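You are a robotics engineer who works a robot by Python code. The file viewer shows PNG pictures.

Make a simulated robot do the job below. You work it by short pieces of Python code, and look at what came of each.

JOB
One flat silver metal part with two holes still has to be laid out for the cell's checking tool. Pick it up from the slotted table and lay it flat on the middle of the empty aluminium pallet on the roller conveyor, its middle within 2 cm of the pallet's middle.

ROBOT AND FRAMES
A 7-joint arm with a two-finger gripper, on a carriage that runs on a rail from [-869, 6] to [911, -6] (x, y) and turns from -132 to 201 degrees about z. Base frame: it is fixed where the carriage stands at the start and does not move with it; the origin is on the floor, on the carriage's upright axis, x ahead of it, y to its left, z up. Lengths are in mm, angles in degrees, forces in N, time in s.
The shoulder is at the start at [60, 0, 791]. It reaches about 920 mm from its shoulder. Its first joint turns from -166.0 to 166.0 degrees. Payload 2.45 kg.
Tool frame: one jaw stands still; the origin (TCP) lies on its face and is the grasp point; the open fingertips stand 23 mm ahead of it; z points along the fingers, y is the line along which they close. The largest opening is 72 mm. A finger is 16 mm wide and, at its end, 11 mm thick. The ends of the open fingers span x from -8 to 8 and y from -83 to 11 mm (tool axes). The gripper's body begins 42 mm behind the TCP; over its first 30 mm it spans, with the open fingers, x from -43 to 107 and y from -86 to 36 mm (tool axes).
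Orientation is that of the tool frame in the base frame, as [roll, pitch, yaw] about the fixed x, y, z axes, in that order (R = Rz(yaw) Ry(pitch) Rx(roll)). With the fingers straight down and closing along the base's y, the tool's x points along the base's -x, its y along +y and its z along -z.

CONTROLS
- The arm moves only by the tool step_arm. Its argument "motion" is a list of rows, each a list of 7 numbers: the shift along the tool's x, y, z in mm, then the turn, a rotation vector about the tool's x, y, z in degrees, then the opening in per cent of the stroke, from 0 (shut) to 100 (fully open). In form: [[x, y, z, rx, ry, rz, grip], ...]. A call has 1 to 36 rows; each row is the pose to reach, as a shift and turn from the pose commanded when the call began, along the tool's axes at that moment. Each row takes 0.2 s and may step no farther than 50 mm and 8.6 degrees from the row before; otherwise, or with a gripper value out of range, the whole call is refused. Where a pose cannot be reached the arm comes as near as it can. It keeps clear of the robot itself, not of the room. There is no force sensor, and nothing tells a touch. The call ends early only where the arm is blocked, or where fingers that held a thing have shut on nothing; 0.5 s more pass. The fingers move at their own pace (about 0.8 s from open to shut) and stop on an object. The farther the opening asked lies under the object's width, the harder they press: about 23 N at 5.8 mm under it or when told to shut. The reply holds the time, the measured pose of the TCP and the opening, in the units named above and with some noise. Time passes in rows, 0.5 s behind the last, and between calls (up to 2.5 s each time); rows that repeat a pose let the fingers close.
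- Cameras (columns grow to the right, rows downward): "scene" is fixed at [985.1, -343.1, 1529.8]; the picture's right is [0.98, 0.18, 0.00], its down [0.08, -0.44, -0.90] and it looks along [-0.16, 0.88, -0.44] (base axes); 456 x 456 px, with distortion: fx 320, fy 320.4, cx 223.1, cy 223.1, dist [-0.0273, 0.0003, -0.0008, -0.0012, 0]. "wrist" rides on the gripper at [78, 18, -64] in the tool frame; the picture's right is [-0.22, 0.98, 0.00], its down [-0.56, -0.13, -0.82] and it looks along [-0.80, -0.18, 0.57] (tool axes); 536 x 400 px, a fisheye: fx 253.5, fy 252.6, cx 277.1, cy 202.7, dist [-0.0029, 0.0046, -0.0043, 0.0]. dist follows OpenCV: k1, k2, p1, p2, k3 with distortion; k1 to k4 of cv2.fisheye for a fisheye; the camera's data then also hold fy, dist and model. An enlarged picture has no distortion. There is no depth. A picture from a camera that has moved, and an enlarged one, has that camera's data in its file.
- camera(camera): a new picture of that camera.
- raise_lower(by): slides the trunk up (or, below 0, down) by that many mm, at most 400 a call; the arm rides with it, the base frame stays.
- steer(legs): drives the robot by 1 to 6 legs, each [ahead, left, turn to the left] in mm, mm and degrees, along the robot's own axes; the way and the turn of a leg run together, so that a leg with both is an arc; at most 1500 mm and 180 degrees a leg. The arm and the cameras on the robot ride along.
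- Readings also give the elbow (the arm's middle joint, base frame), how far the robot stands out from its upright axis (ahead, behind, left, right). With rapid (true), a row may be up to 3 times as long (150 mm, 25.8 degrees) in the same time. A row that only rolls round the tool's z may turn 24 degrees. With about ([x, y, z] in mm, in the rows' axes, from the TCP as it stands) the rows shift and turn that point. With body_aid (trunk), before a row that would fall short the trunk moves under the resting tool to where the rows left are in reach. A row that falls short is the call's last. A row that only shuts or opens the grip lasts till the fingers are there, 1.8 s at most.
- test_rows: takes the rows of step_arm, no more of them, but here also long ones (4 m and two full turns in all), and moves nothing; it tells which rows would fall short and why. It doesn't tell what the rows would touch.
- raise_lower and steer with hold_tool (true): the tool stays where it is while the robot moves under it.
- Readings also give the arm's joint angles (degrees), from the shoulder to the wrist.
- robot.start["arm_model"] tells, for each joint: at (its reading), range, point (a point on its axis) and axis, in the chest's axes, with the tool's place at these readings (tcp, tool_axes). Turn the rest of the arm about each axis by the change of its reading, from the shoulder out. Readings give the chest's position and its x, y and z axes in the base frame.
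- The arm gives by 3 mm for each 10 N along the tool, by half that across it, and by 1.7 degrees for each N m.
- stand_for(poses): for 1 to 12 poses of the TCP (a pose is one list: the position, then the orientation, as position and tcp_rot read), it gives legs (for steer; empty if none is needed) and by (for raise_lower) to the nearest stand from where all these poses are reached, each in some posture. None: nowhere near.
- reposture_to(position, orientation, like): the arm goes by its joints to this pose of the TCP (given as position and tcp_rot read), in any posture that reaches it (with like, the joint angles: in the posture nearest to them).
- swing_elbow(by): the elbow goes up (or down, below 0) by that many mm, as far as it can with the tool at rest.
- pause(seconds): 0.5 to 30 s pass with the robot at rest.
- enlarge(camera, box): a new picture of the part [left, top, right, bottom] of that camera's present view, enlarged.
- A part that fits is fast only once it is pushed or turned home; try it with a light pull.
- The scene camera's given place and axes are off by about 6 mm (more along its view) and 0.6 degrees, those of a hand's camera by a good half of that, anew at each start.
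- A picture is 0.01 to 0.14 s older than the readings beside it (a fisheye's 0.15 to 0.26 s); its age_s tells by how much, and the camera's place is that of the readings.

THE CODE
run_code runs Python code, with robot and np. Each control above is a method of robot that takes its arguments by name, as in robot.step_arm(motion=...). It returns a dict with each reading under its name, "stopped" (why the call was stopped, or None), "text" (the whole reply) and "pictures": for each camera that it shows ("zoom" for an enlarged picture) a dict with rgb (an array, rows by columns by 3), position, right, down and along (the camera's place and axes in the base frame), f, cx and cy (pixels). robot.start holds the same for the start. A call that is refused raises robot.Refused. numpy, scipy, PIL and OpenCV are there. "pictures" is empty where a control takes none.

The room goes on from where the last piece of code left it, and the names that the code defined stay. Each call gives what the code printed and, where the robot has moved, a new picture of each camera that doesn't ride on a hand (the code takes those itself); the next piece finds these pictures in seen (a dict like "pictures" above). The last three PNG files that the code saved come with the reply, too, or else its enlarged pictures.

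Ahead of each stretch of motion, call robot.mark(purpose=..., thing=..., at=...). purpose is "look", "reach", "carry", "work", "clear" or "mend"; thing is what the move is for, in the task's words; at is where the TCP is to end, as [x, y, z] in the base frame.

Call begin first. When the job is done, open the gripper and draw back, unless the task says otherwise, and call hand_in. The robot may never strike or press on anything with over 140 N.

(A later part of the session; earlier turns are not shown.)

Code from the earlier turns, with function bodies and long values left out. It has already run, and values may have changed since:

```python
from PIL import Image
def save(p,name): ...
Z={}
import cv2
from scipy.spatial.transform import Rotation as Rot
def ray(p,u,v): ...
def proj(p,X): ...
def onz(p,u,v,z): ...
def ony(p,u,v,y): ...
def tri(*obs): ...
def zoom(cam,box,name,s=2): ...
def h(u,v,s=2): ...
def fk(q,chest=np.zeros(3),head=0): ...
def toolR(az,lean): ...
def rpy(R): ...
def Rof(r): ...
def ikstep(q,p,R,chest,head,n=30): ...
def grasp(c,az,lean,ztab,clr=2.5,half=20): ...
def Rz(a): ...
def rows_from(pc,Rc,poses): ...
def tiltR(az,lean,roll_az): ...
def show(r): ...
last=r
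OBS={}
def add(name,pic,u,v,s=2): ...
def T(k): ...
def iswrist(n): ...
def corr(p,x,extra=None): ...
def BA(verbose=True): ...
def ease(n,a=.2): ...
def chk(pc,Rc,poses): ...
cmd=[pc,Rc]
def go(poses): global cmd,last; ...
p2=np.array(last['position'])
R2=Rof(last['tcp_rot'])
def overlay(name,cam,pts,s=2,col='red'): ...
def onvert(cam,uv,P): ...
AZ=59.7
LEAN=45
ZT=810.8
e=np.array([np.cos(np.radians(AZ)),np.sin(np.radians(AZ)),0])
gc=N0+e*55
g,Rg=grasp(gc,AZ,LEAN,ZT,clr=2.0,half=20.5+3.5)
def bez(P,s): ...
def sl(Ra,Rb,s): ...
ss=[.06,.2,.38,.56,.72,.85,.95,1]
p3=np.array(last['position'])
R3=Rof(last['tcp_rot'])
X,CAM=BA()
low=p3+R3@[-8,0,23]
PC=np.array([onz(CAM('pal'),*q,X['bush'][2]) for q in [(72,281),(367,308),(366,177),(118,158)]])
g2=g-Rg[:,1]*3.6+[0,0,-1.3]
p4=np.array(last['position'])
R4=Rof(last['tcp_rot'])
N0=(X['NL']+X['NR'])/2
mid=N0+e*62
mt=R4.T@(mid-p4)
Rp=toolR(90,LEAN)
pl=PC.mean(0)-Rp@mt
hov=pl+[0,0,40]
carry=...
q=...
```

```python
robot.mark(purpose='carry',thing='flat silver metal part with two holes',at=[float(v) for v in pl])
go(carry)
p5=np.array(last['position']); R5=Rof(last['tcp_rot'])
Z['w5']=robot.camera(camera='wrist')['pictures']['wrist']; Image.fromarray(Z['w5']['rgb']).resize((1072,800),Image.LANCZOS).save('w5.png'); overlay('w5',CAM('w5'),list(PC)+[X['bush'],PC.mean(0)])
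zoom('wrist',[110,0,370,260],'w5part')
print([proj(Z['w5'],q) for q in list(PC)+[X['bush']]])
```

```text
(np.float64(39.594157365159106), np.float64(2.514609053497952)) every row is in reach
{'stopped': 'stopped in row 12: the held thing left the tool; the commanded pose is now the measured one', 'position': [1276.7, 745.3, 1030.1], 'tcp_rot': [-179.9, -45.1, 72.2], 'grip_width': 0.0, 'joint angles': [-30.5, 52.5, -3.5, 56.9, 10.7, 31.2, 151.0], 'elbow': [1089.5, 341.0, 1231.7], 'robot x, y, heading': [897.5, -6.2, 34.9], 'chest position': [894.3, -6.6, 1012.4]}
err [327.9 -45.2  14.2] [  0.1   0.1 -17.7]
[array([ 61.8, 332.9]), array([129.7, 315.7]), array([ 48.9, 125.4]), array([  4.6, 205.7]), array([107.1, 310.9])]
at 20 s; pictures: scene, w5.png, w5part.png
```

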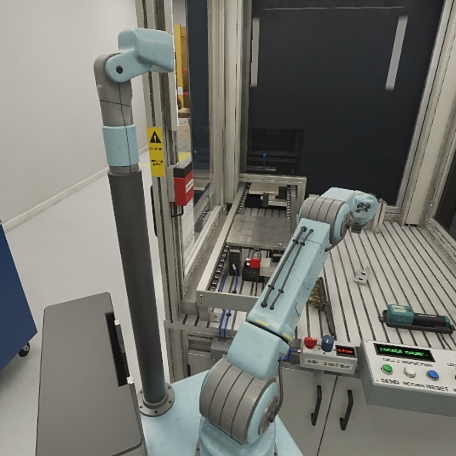

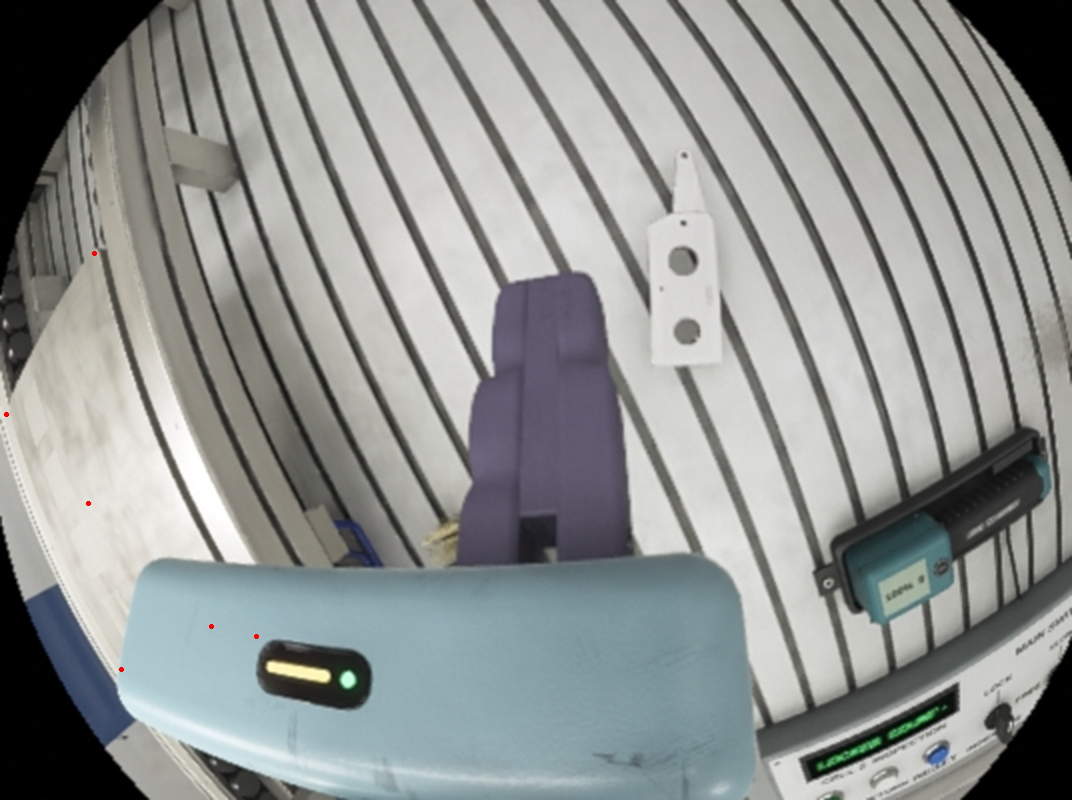

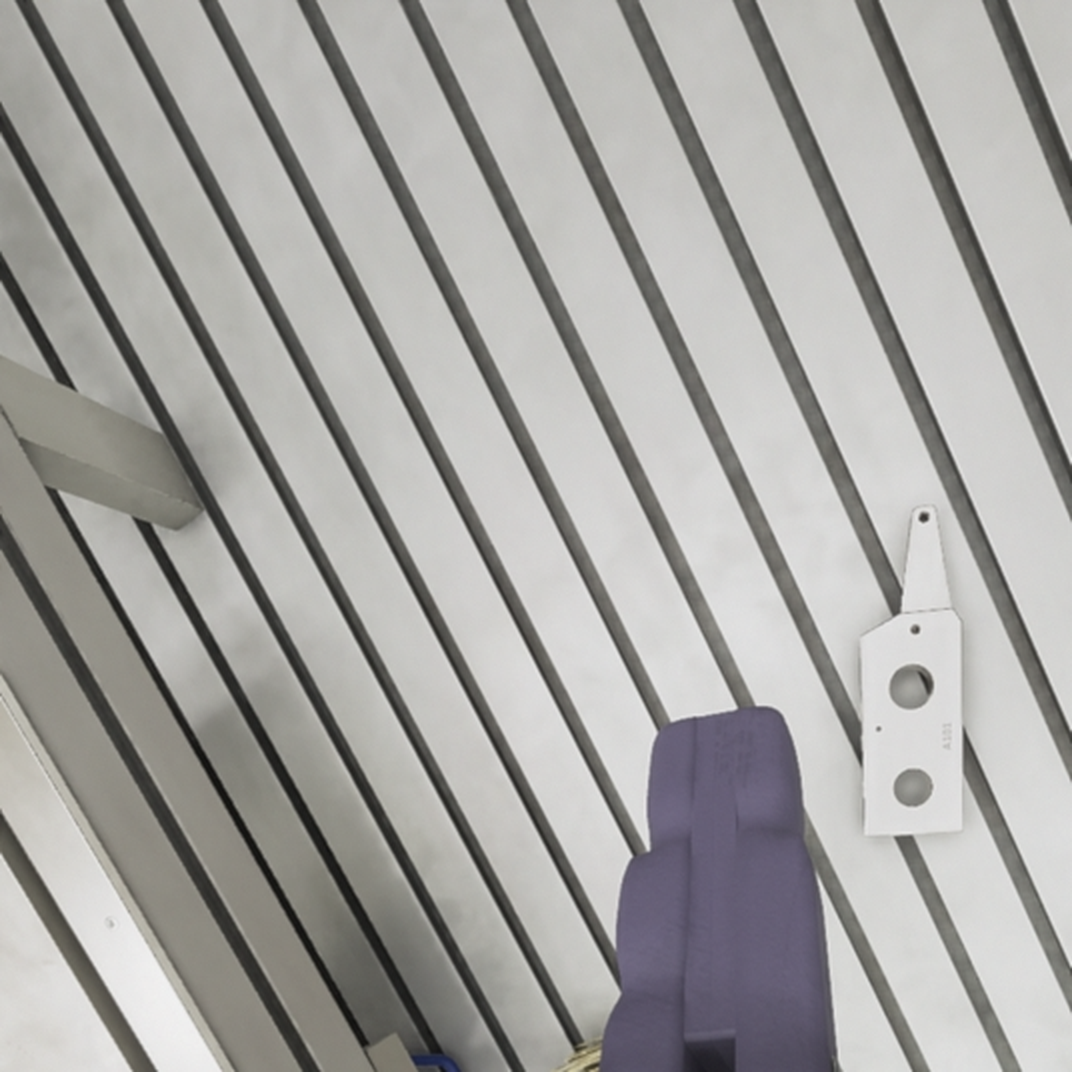

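```python
cmd=[p5,R5]
zoom('wrist',[280,65,404,189],'w5p'); zoom('scene',[346,260,378,292],'s5p'); zoom('wrist',[235,120,315,200],'w5f')
def intool(n,p,R):
    c=dict(Z[n]); c['position']=R.T@(c['position']-p)
    for k in ('right','down','along'): c[k]=R.T@c[k]
    return c
for n,p,R in [('w2f',p2,R2),('w3part',p3,R3),('w4part',p4,R4),('w5part',p5,R5)]: print(n,intool(n,p,R)['position'],np.round(intool(n,p,R)['along'],4).tolist())
base=intool('w4part',p4,R4)
def fc(n,op):
    c=dict(Z[n]); 
    for k in ('right','down','along'): c[k]=base[k]
    c['position']=base['position']+[0,op,0]; return c
print('upper',tri((fc('w2f',72.1),*h(335,469)),(fc('w3part',56.4),*h(392,773)),(fc('w4part',41.1),*h(469,759)),(fc('w5part',0),*h(716,712))))
print('lower',tri((fc('w2f',72.1),*h(406,538)),(fc('w3part',56.4),*h(440,826))))
for uv in [(469,759),(481,785),(499,868)]: print(uv,ony(base,*h(*uv),-41.1))
```

```text
w2f [ 78.4  18.2 -62.5] [-0.7984, -0.1778, 0.5752]
w3part [ 77.8  17.8 -63. ] [-0.799, -0.1792, 0.574]
w4part [ 78.8  18.5 -61.4] [-0.8001, -0.1788, 0.5726]
w5part [ 78.9  19.2 -61.9] [-0.7998, -0.1775, 0.5733]
upper (array([11.2,  0.8, 20.3]), [np.float64(0.5842817913947499), np.float64(0.23435188210211202), np.float64(0.8037117271266773), np.float64(0.4878607282541696)])
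lower (array([-8.2, -3.6, 24.9]), [np.float64(0.13101310871364918), np.float64(0.13101310871364685)])
(469, 759) [ 11.2 -41.1  20. ]
(481, 785) [  6.7 -41.1  18.3]
(499, 868) [ -3.5 -41.1   8.2]
at 20 s; pictures: w5p.png, s5p.png, w5f.png
```

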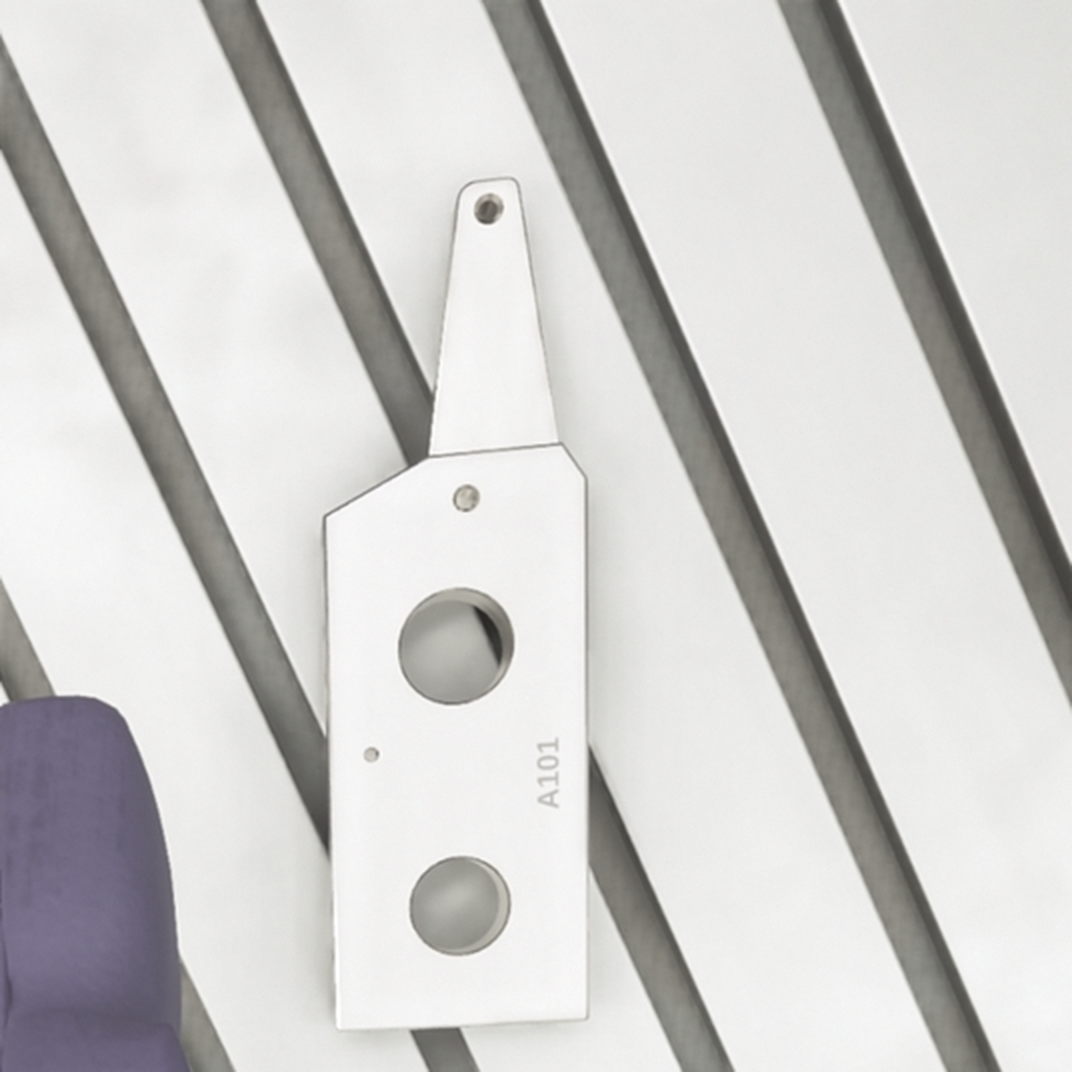

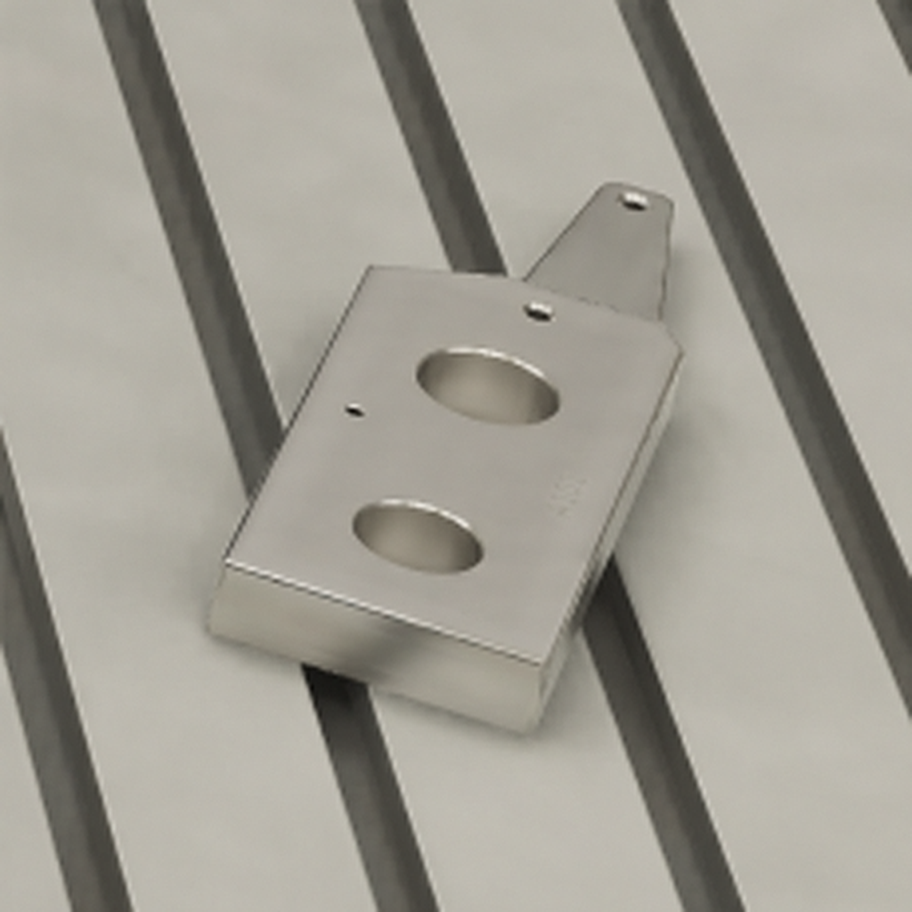

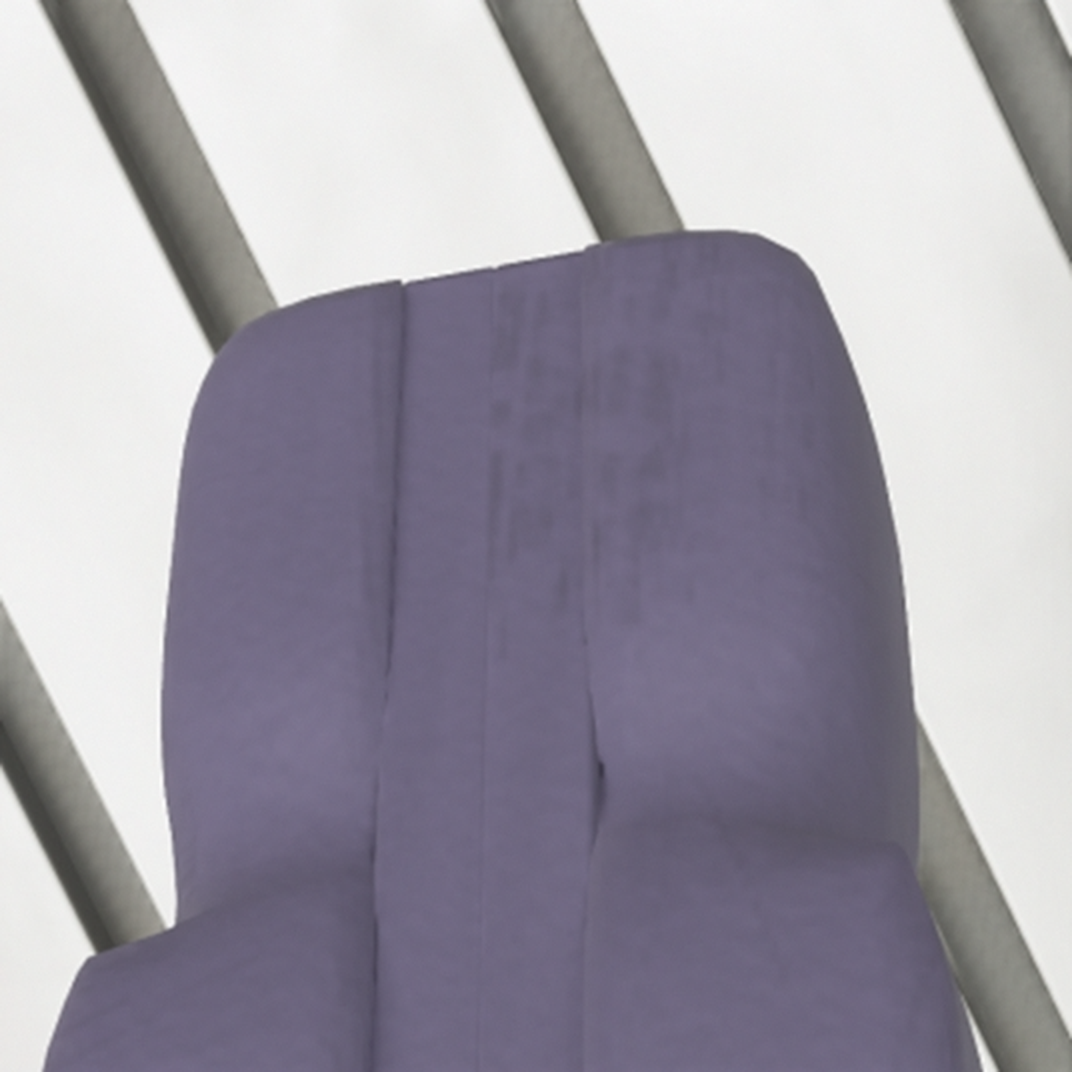

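```python
a=Image.fromarray(Z['w4part']['rgb']).crop((170,360,290,480)).resize((960,960),Image.LANCZOS); a.save('c4.png')
a=Image.fromarray(Z['w3part']['rgb']).crop((150,360,270,480)).resize((960,960),Image.LANCZOS); a.save('c3.png')
zoom('wrist',[0,100,130,290],'w5pal');
```

```text
at 20 s; pictures: c4.png, c3.png, w5pal.png
```

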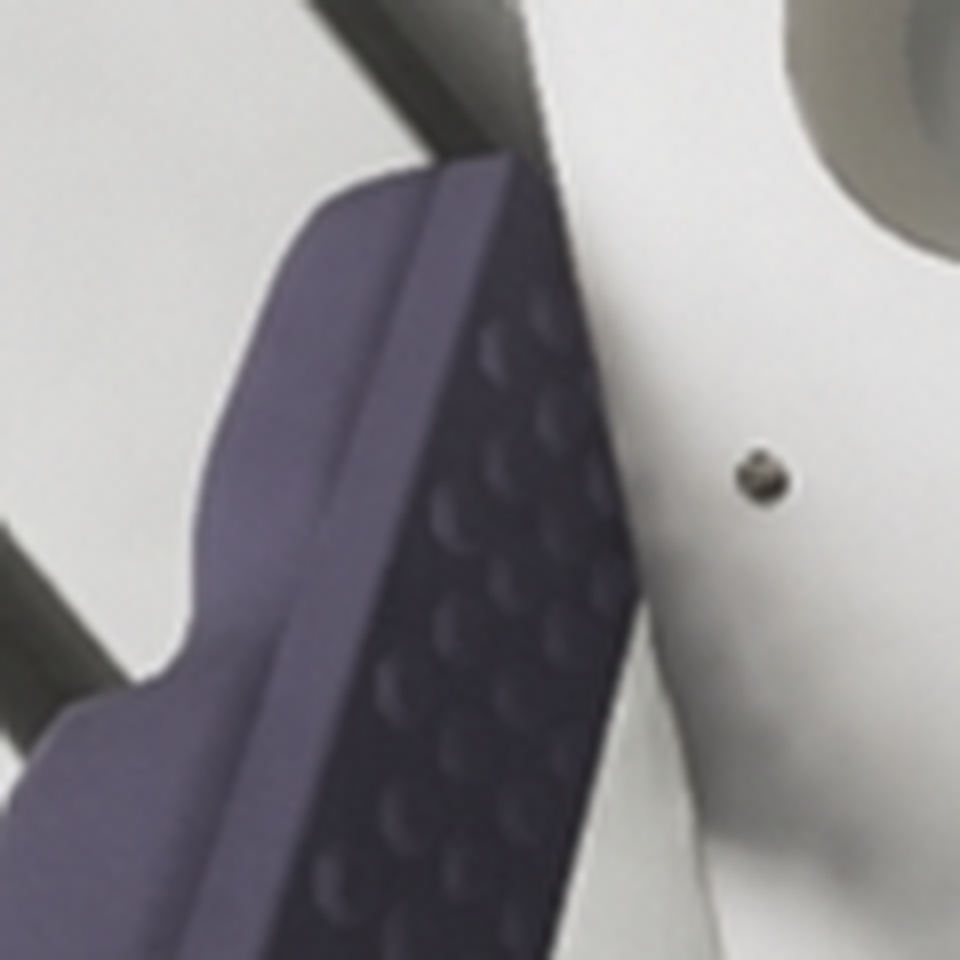

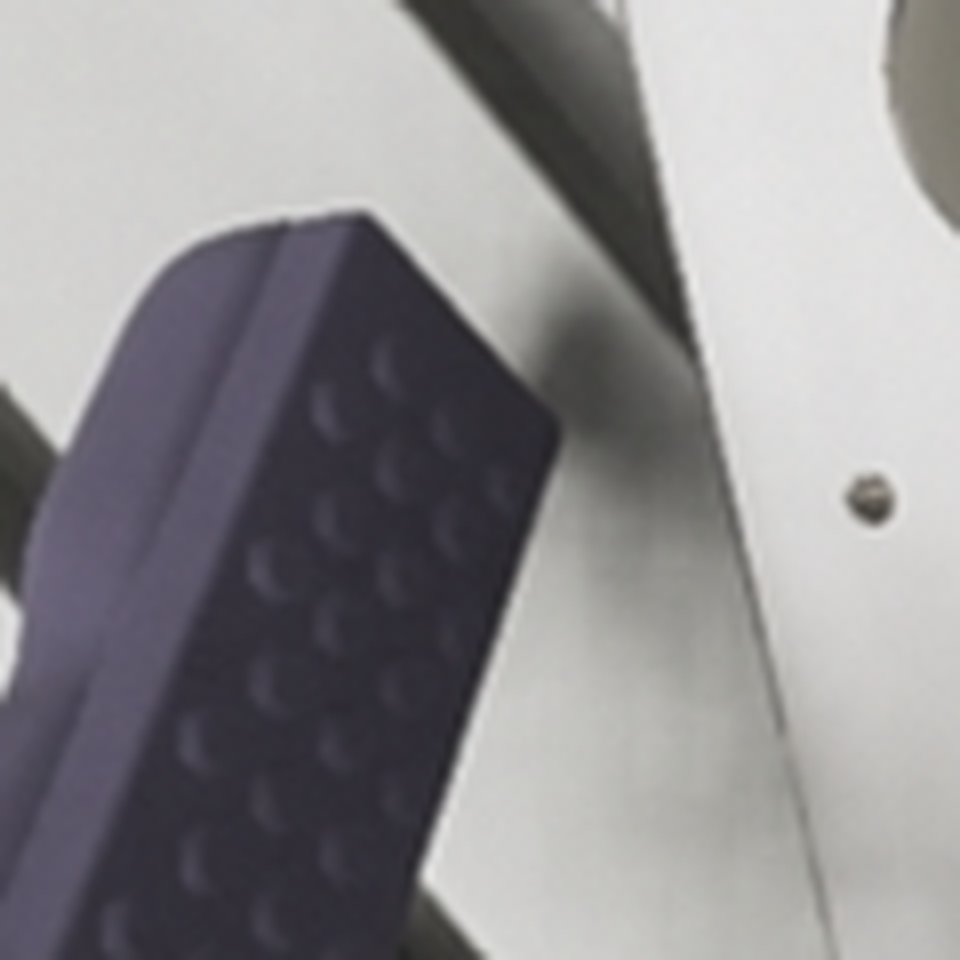

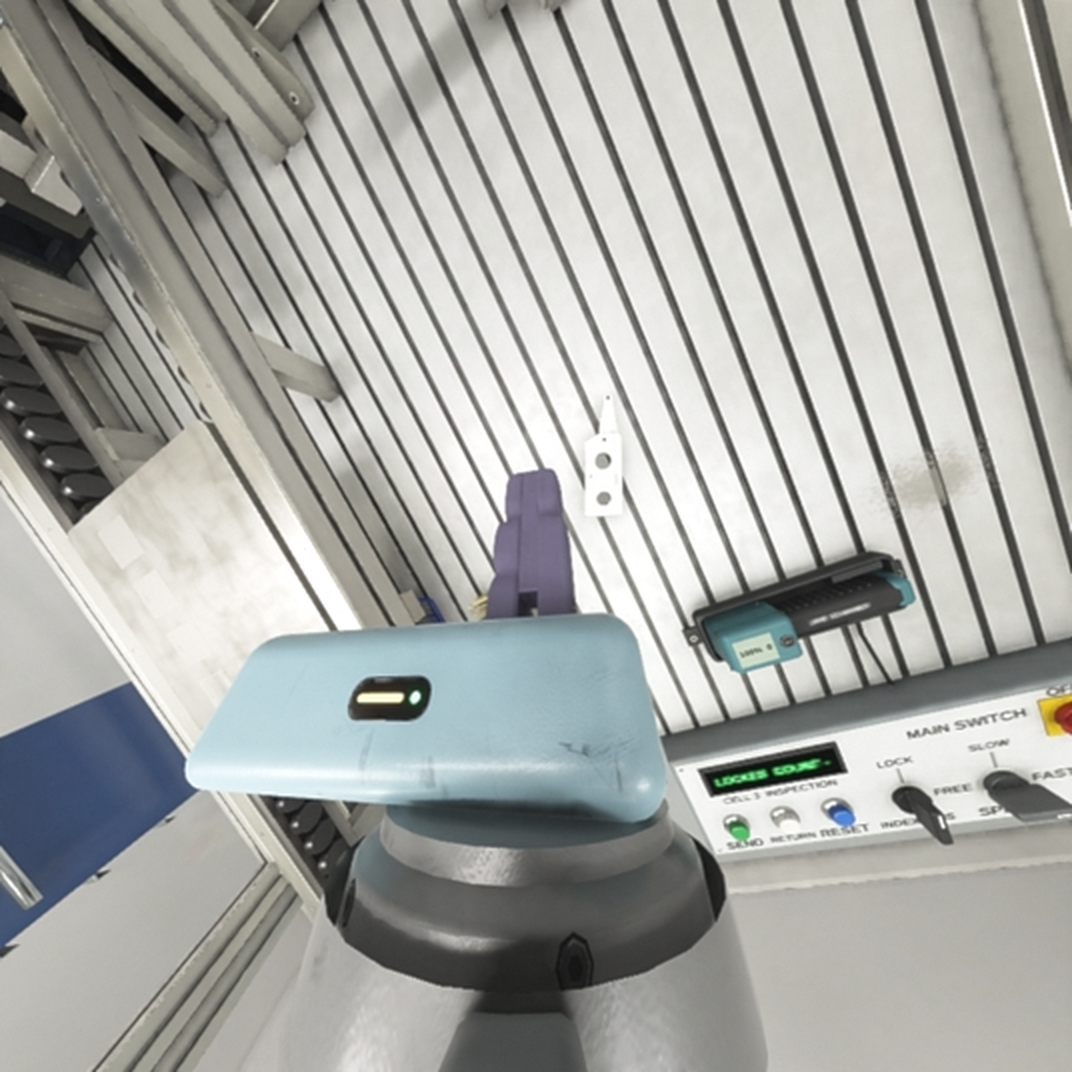

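```python
for k,(w,s) in {'NL':((338,1029),(226,562)),'NR':((589,1019),(541,665)),'FL':((326,516),(371,266)),'FR':((586,475),(683,348)),'h1':((460,905),(418,536)),'h2':((456,646),(488,386)),'s1':((371,755),(354,410)),'s2':((466,498),(538,312)),'s3':((488,209),(634,202))}.items():
    add('n'+k,'w5p',*w); add('n'+k,'s5p',*s)
X,CAM=BA(False)
for k in X:
    if k[0]=='n' or k in('NL','h1','h2','bush'): print(k,X[k])
Y={k:onz(CAM('w5p'),*OBS['n'+k]['w5p'],X['h2'][2]) for k in ('NL','NR','FL','FR','h1','h2','s1','s2')}
for a,b in [('NL','FL'),('NR','FR'),('NL','NR')]:
    d=Y[b]-Y[a]; print(a,b,np.linalg.norm(d),np.degrees(np.arctan2(d[1],d[0])))
d=Y['FL']+Y['FR']-Y['NL']-Y['NR']; AZ=np.degrees(np.arctan2(d[1],d[0])); e=d/np.linalg.norm(d); N0=(Y['NL']+Y['NR'])/2; ZT=X['h2'][2]-11
print(AZ,N0,ZT)
# centre of mass from the outline
def loc(uv,z): q=onz(CAM('w5p'),*h(*uv),z)-N0; return [q@e,q@np.cross([0,0,1],e)]
def AM_(poly):
    m=cv2.moments(np.array(poly,np.float32)); return np.array([m['m00'],m['m10'],m['m01']])
body=[loc(u,ZT+11) for u in [(338,1029),(589,1019),(586,475),(562,443),(429,457),(326,516)]]; tab=[loc(u,ZT+7) for u in [(556,443),(518,178),(460,184),(430,457)]]
h1=loc((460,905),ZT+11);h2=loc((456,646),ZT+11)
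M=11*(AM_(body)-np.pi*8.1**2*np.r_[1,h1]-np.pi*9.2**2*np.r_[1,h2])+7*AM_(tab); print('vol',M[0],'com',M[1:]/M[0],np.array(tab))
pc,Rc=cmd
for lean in (22,24,26,28,30,32):
    g,Rg=grasp(N0+e*57,AZ,lean,ZT,clr=.5,half=21); w=g-181.6*Rg[:,2]
    q,ep,er=ikstep(last['joint angles'],g,Rg,last['chest position'],34.9,200)
    pl_,Rp_=grasp((927,810),90,lean,952,clr=.5,half=21)
    print(lean,round(np.linalg.norm(w-[943.5,27.7,1012.4]),1),q,round(ep,1),robot.test_rows(motion=rows_from(pc,Rc,[(g+[0,0,40],Rg,80),(g,Rg,80),(g+[-50,0,180],Rg,80),(pl_+[0,0,50],Rp_,80),(pl_,Rp_,80)]))['text'])
```

```text
NL [1363.7  721.1  822.1]
h1 [1392.   728.2  822.3]
h2 [1413.3  764.8  822.5]
bush [1007.9  701.9  952.4]
nNL [1295.4  716.7  822.2]
nNR [1333.5  700.   822.4]
nFL [1329.3  794.6  822.3]
nFR [1368.   780.5  822.9]
nh1 [1322.4  727.   822.7]
nh2 [1339.2  765.9  822.7]
ns1 [1319.7  756.3  822.7]
ns2 [1350.1  786.3  822.7]
ns3 [1372.   825.4  818.3]
NL FL 84.86953860682948 66.38751552700728
NR FR 87.69977521321461 66.78524632444396
NL NR 41.76489513070103 -23.727081152500595
66.5896424464345 [1314.5  708.4  822.5] 811.4781646871176
vol 40391.65475610588 com [52.3 -0.9] [[ 93.7 -16.6]
 [134.3 -11. ]
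 [134.4  -2. ]
 [ 93.4   3.4]]
22 757.9 [-23.8  94.4 -14.1  11.1 -11.7  77.  147.8] 93.3 would fall short: row 1, 2, 3, 4 (row 1: the arm is stretched; short by 43.0 mm and 6.0 degrees; another posture of the arm reaches the last pose; with body_aid the robot looks for a place from which the rows are in reach)
24 751.4 [-24.7  93.1 -12.7   8.3  -8.8  77.  150.8] 68.2 would fall short: row 1, 2, 3 (row 1: the arm is stretched; short by 32.0 mm and 4.0 degrees; another posture of the arm reaches the last pose; with body_aid the robot looks for a place from which the rows are in reach)
26 745.0 [-23.7  80.9   6.5  15.8 -18.2  63.9 156.7] 17.3 would fall short: row 1, 2, 3 (row 1: the arm is stretched; short by 21.0 mm and 3.0 degrees; another posture of the arm reaches the last pose; with body_aid the robot looks for a place from which the rows are in reach)
28 738.8 [-25.   88.2  -6.3   9.3  -7.6  65.4 152.9] 20.9 would fall short: row 1 (row 1: the arm is stretched; short by 7.0 mm and 1.0 degrees; another posture of the arm reaches the last pose; with body_aid the robot looks for a place from which the rows are in reach)
30 732.6 [-26.2  83.  -11.2  19.5   2.5  56.5 152.8] 0.0 every row is in reach
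32 726.7 [-26.6  79.3  -9.7  28.6   5.4  48.  153. ] 0.0 every row is in reach
at 20 s; pictures: scene
```

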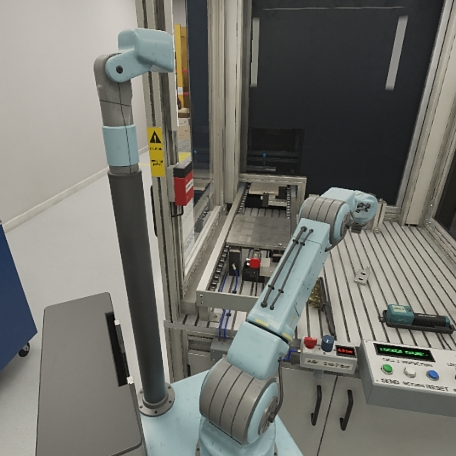

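```python
LEAN=31
g,Rg=grasp(N0+e*56,AZ,LEAN,810.0,clr=0.8,half=20.8+3)
robot.mark(purpose='mend',thing='flat silver metal part with two holes',at=[float(v) for v in g])
ss=[.03,.11,.22,.34,.46,.58,.69,.79,.87,.935,.98,1]
go([(bez([cmd[0],g+[-5,-10,90],g+[0,0,45],g],s),sl(cmd[1],Rg,min(1,s/.79)),78*min(1,s/.34)) for s in ss])
p6=np.array(last['position']); R6=Rof(last['tcp_rot']); print('low',p6+R6@[-8,0,23])
zoom('wrist',[110,0,370,260],'w6part'); overlay('w6part',CAM('w6part'),Y.values())
zoom('wrist',[140,130,240,230],'w6f')
zoom('scene',[335,250,395,310],'s6f');
```

```text
(np.float64(33.57769438458094), np.float64(2.307812985982662)) every row is in reach
{'stopped': None, 'position': [1352.3, 740.1, 834.3], 'tcp_rot': [179.8, -31.1, 66.6], 'grip_width': 55.6, 'joint angles': [-27.0, 80.0, -11.8, 26.9, 6.4, 50.3, 152.5], 'elbow': [1145.7, 386.1, 1044.6], 'robot x, y, heading': [897.5, -6.2, 34.9], 'chest position': [894.2, -6.7, 1012.4]}
err [-1.5  0.7 -0.3] [ 0.  -0.2 -0.1]
low [1354.4  744.7  810.5]
at 23 s; pictures: scene, w6part.png, w6f.png, s6f.png
```

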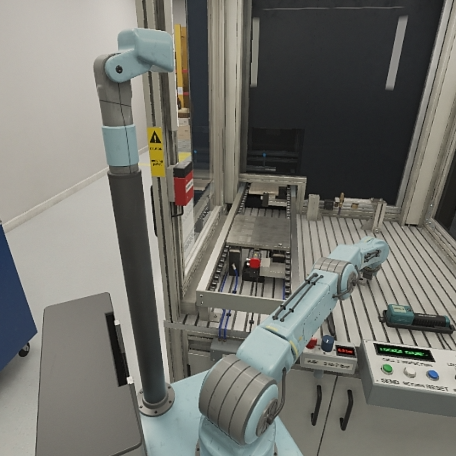

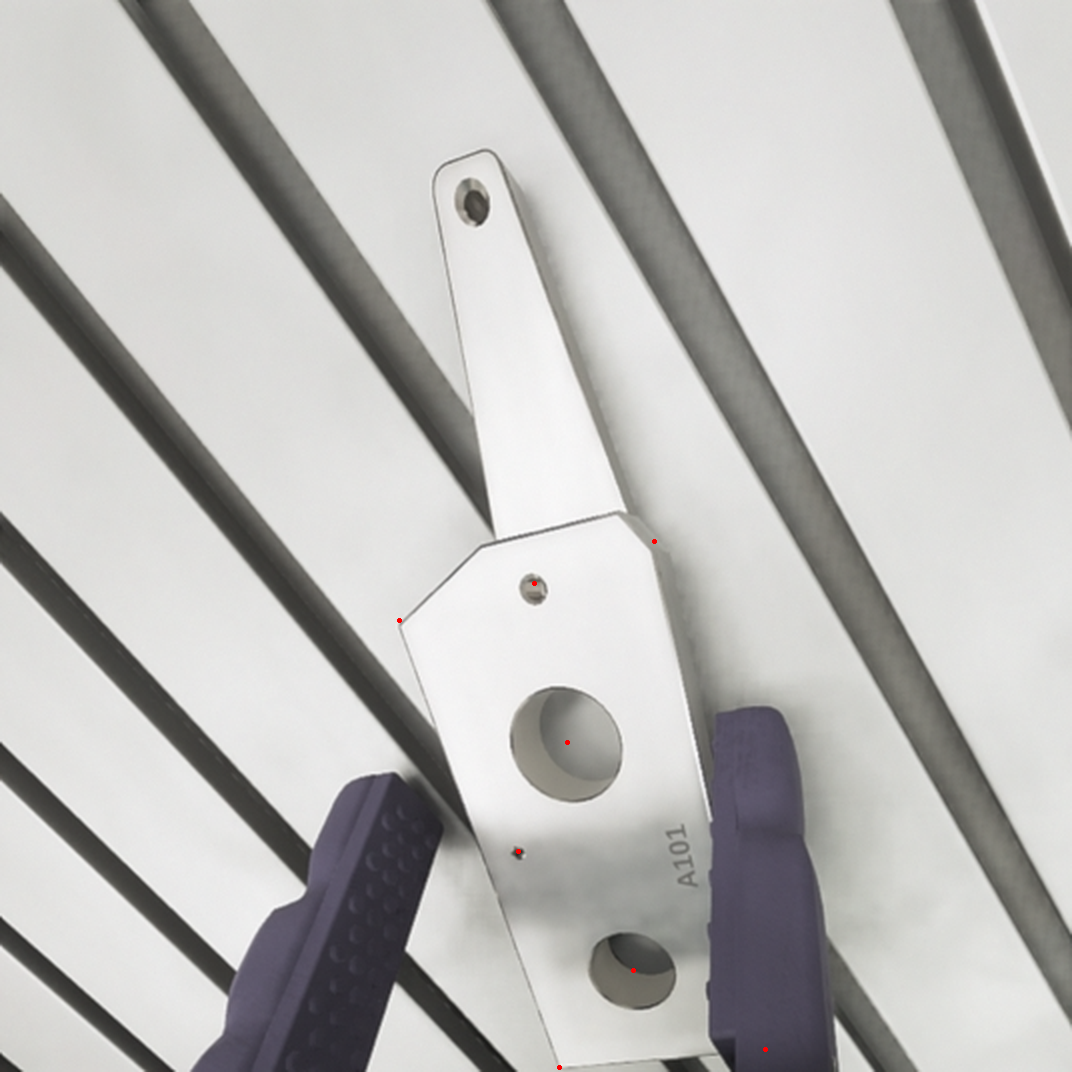

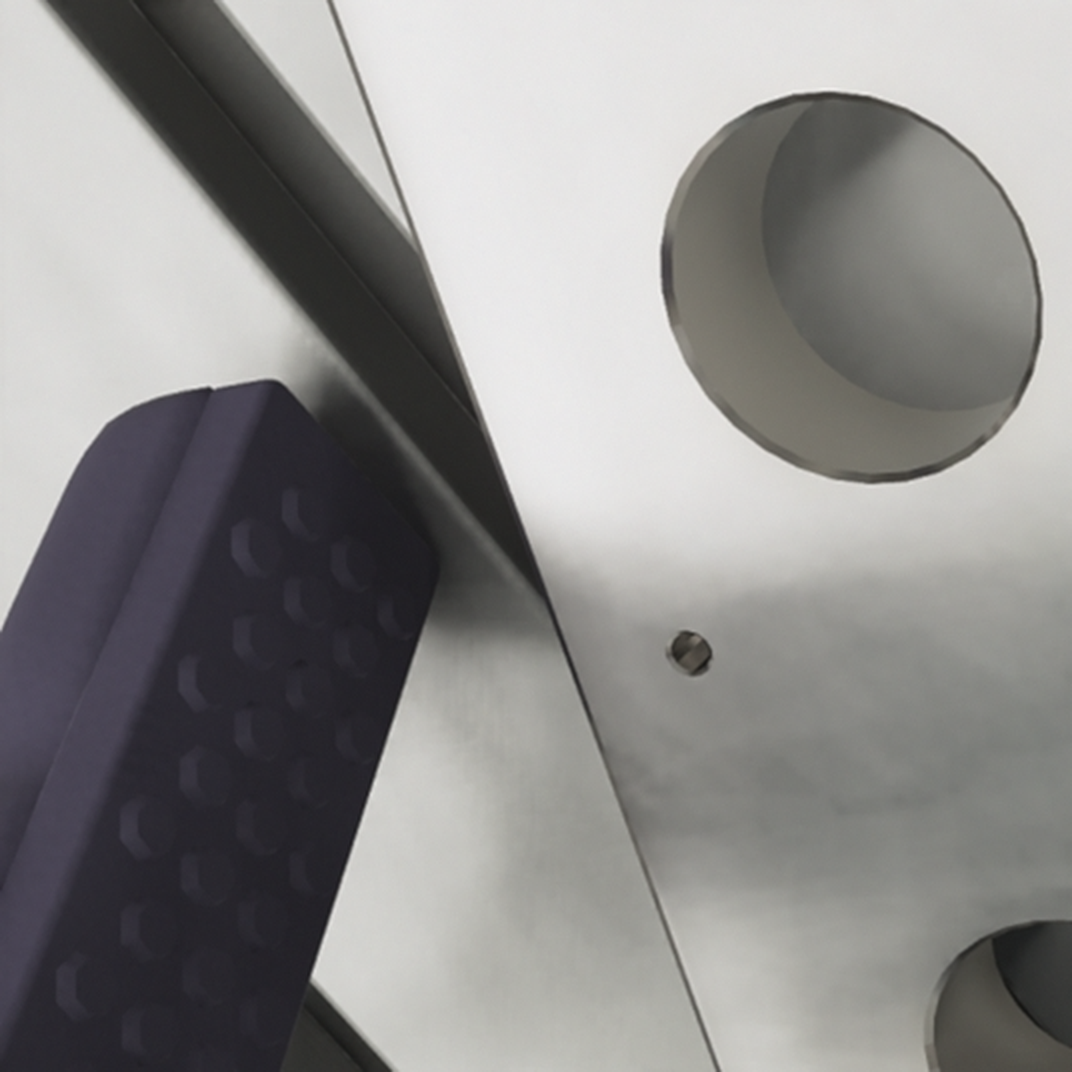

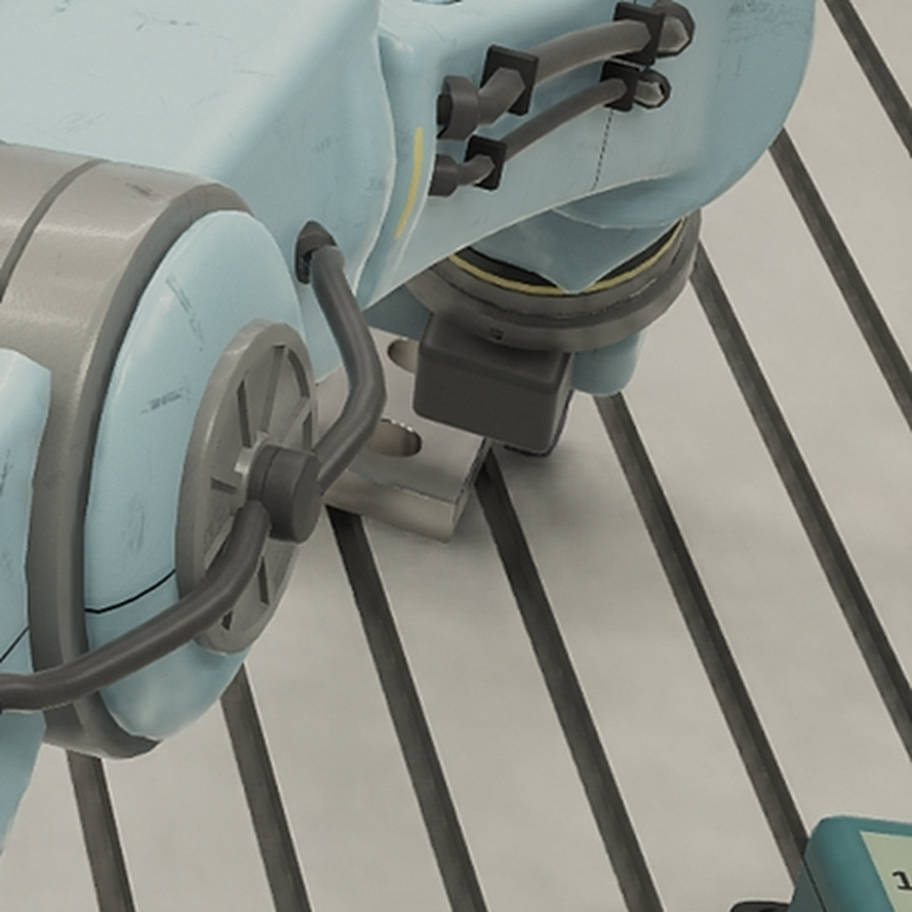

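```python
g2=g-Rg[:,1]*2.0+[0,0,-0.5]
robot.mark(purpose='mend',thing='flat silver metal part with two holes',at=[float(v) for v in g2])
go([(g2,Rg,68),(g2,Rg,0)])
p7=np.array(last['position']); R7=Rof(last['tcp_rot'])
zoom('wrist',[110,0,370,260],'w7part')
if 38<last['grip_width']<43:
    up=g2+[-2,-4,20]
    robot.mark(purpose='carry',thing='flat silver metal part with two holes',at=[float(v) for v in up])
    go([(g2+(up-g2)*s,Rg,0) for s in (.2,.65,1)])
    zoom('wrist',[110,0,370,260],'w8part')
def track(a,b,uvs,r=12):
    A=cv2.cvtColor(Z[a]['rgb'],cv2.COLOR_RGB2GRAY);B=cv2.cvtColor(Z[b]['rgb'],cv2.COLOR_RGB2GRAY)
    A=cv2.resize(A,None,fx=2,fy=2,interpolation=cv2.INTER_CUBIC);B=cv2.resize(B,None,fx=2,fy=2,interpolation=cv2.INTER_CUBIC);out=[]
    for u,v in uvs:
        t=A[v-2*r:v+2*r,u-2*r:u+2*r]; m=cv2.matchTemplate(B[v-2*r-40:v+2*r+40,u-2*r-40:u+2*r+40],t,cv2.TM_CCOEFF_NORMED); _,mx,_,l=cv2.minMaxLoc(m); out.append((l[0]-40,l[1]-40,round(mx,2)))
    return out
```

```text
(np.float64(2.0615528128088765), np.float64(3.398018726130323e-15)) every row is in reach
{'stopped': None, 'position': [1351.2, 740.2, 833.5], 'tcp_rot': [-180.0, -31.0, 66.6], 'grip_width': 41.3, 'joint angles': [-27.0, 79.8, -11.6, 27.5, 6.6, 49.9, 152.5], 'elbow': [1144.0, 382.6, 1046.5], 'robot x, y, heading': [897.5, -6.2, 34.9], 'chest position': [894.2, -6.6, 1012.4]}
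err [-0.8 -0.  -0.6] [0. 0. 0.]
(np.float64(9.222255689363639), np.float64(0.0)) every row is in reach
{'stopped': None, 'position': [1349.6, 737.4, 852.1], 'tcp_rot': [179.9, -31.0, 66.6], 'grip_width': 41.3, 'joint angles': [-27.4, 76.4, -11.5, 32.0, 6.9, 48.9, 152.1], 'elbow': [1136.9, 383.6, 1070.0], 'robot x, y, heading': [897.5, -6.2, 34.9], 'chest position': [896.4, -5.8, 1012.8]}
err [-0.4  1.2 -2. ] [-0.  -0.1 -0. ]
at 25 s; pictures: scene, w7part.png, w8part.png
```

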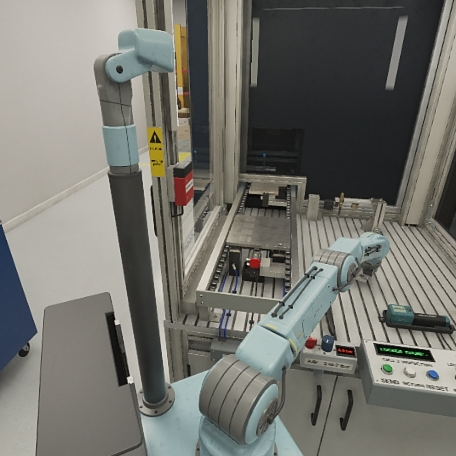

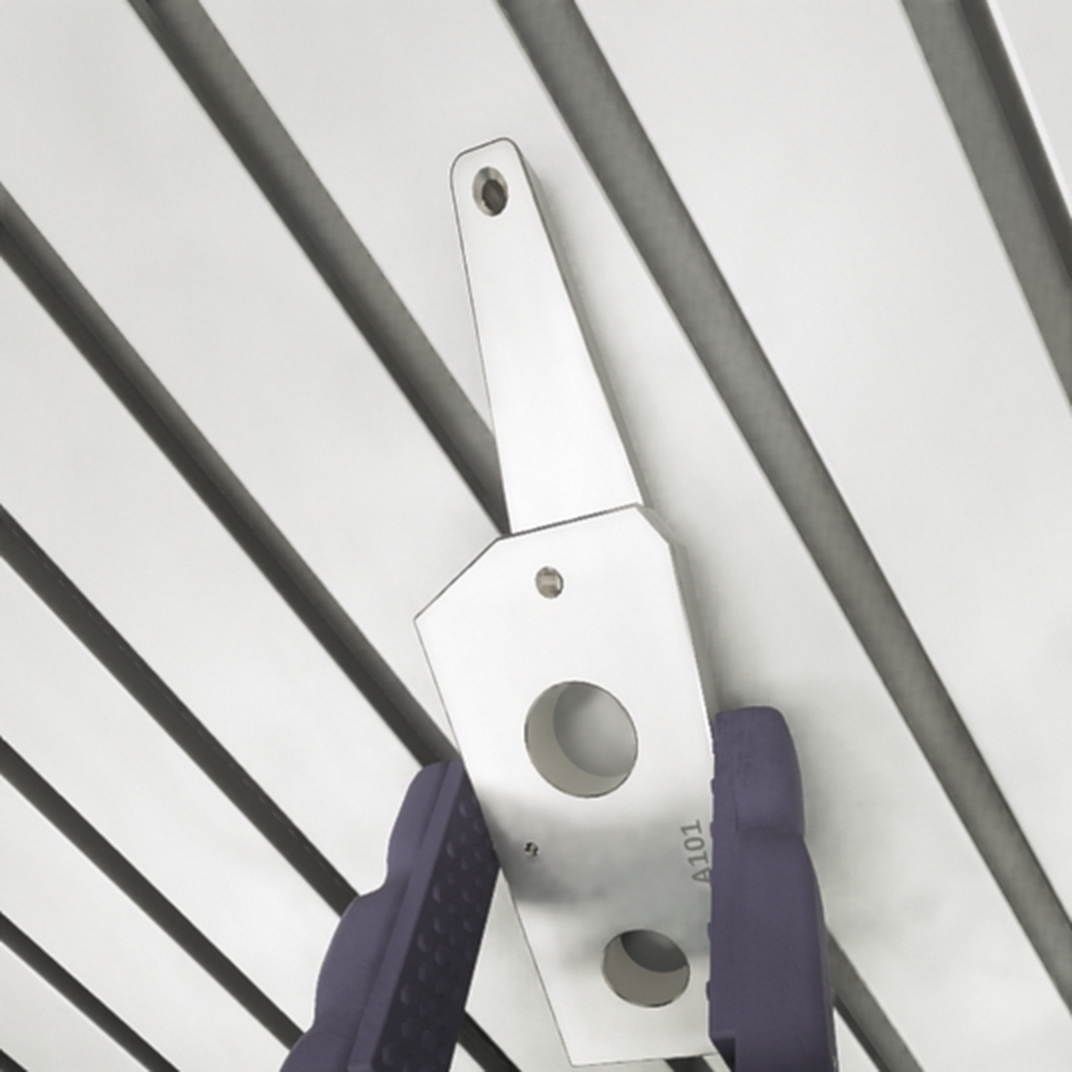

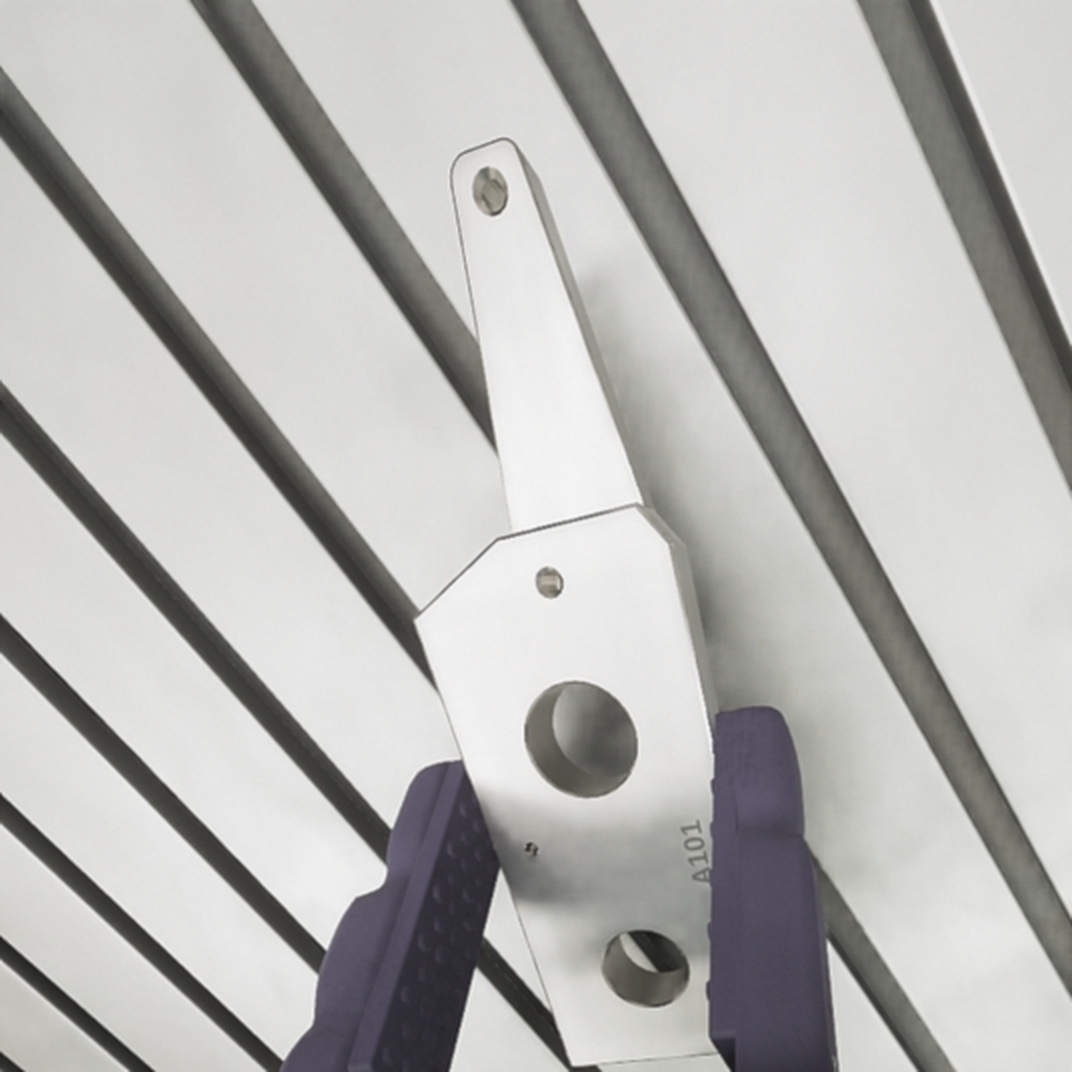

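```python
zoom('wrist',[110,0,370,260],'w8b'); FE=[(490,191),(549,582),(531,849)]; tr=track('w8part','w8b',FE); print(tr)
assert max(abs(t[0])+abs(t[1]) for t in tr)<=2
mid=N0+e*62; mid[2]=810
mt=Rg.T@(mid-g2); Rp=toolR(90,LEAN); pl=PC.mean(0)-Rp@mt; hov=pl+[0,0,35]; print(mt,pl)
carry=[(bez([up,up+[-10,-20,140],np.array([1260,745,1070]),hov+[40,0,55],hov],s),toolR(AZ+(90-AZ)*(3*s*s-2*s**3),LEAN),0) for s in ease(32,.3)]
print([c_[0] for c_ in carry[::3]])
robot.mark(purpose='carry',thing='flat silver metal part with two holes',at=[float(v) for v in pl])
go(carry)
p9=np.array(last['position']); R9=Rof(last['tcp_rot'])
Z['w9']=robot.camera(camera='wrist')['pictures']['wrist']; Image.fromarray(Z['w9']['rgb']).resize((1072,800),Image.LANCZOS).save('w9.png'); overlay('w9',CAM('w9'),list(PC)+[X['bush'],PC.mean(0)])
zoom('wrist',[110,0,370,260],'w9part'); print(track('w8part','w9part',FE))
print([proj(Z['w9'],q) for q in list(PC)+[X['bush']]])
```

```text
[(0, 0, 1.0), (0, 0, 1.0), (0, 0, 1.0)]
[  2.9 -21.8  29.9] [949.  795.9 975.8]
[array([1349.9,  736. ,  855.4]), array([1347.9,  733.6,  874.4]), array([1339.4,  730.7,  912.8]), array([1313.5,  732. ,  962.8]), array([1265. ,  740.1, 1005.3]), array([1198.4,  753.1, 1032.8]), array([1120.3,  768.4, 1045.6]), array([1041.4,  782.9, 1044.2]), array([ 982.7,  792.3, 1031.8]), array([ 956.7,  795.4, 1018.6]), array([ 949.3,  795.9, 1011.3])]
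(np.float64(27.37053830816528), np.float64(1.5623358542250696)) every row is in reach
{'stopped': None, 'position': [947.1, 798.9, 1009.9], 'tcp_rot': [179.9, -30.8, 90.0], 'grip_width': 41.3, 'joint angles': [-59.3, 55.2, -11.5, 50.6, -0.2, 51.7, 159.4], 'elbow': [927.0, 379.0, 1211.6], 'robot x, y, heading': [897.5, -6.2, 34.9], 'chest position': [896.2, -5.9, 1012.7]}
err [-1.9  3.  -0.9] [-0.2 -0.1 -0.1]
[(0, 0, 0.86), (0, 0, 0.97), (30, 0, 0.89)]
[array([162.6, 290.1]), array([423.6, 270.9]), array([394.2, -65.1]), array([79.4, 28.5]), array([381.5, 266.1])]
at 32 s; pictures: scene, w8b.png, w9.png, w9part.png
```

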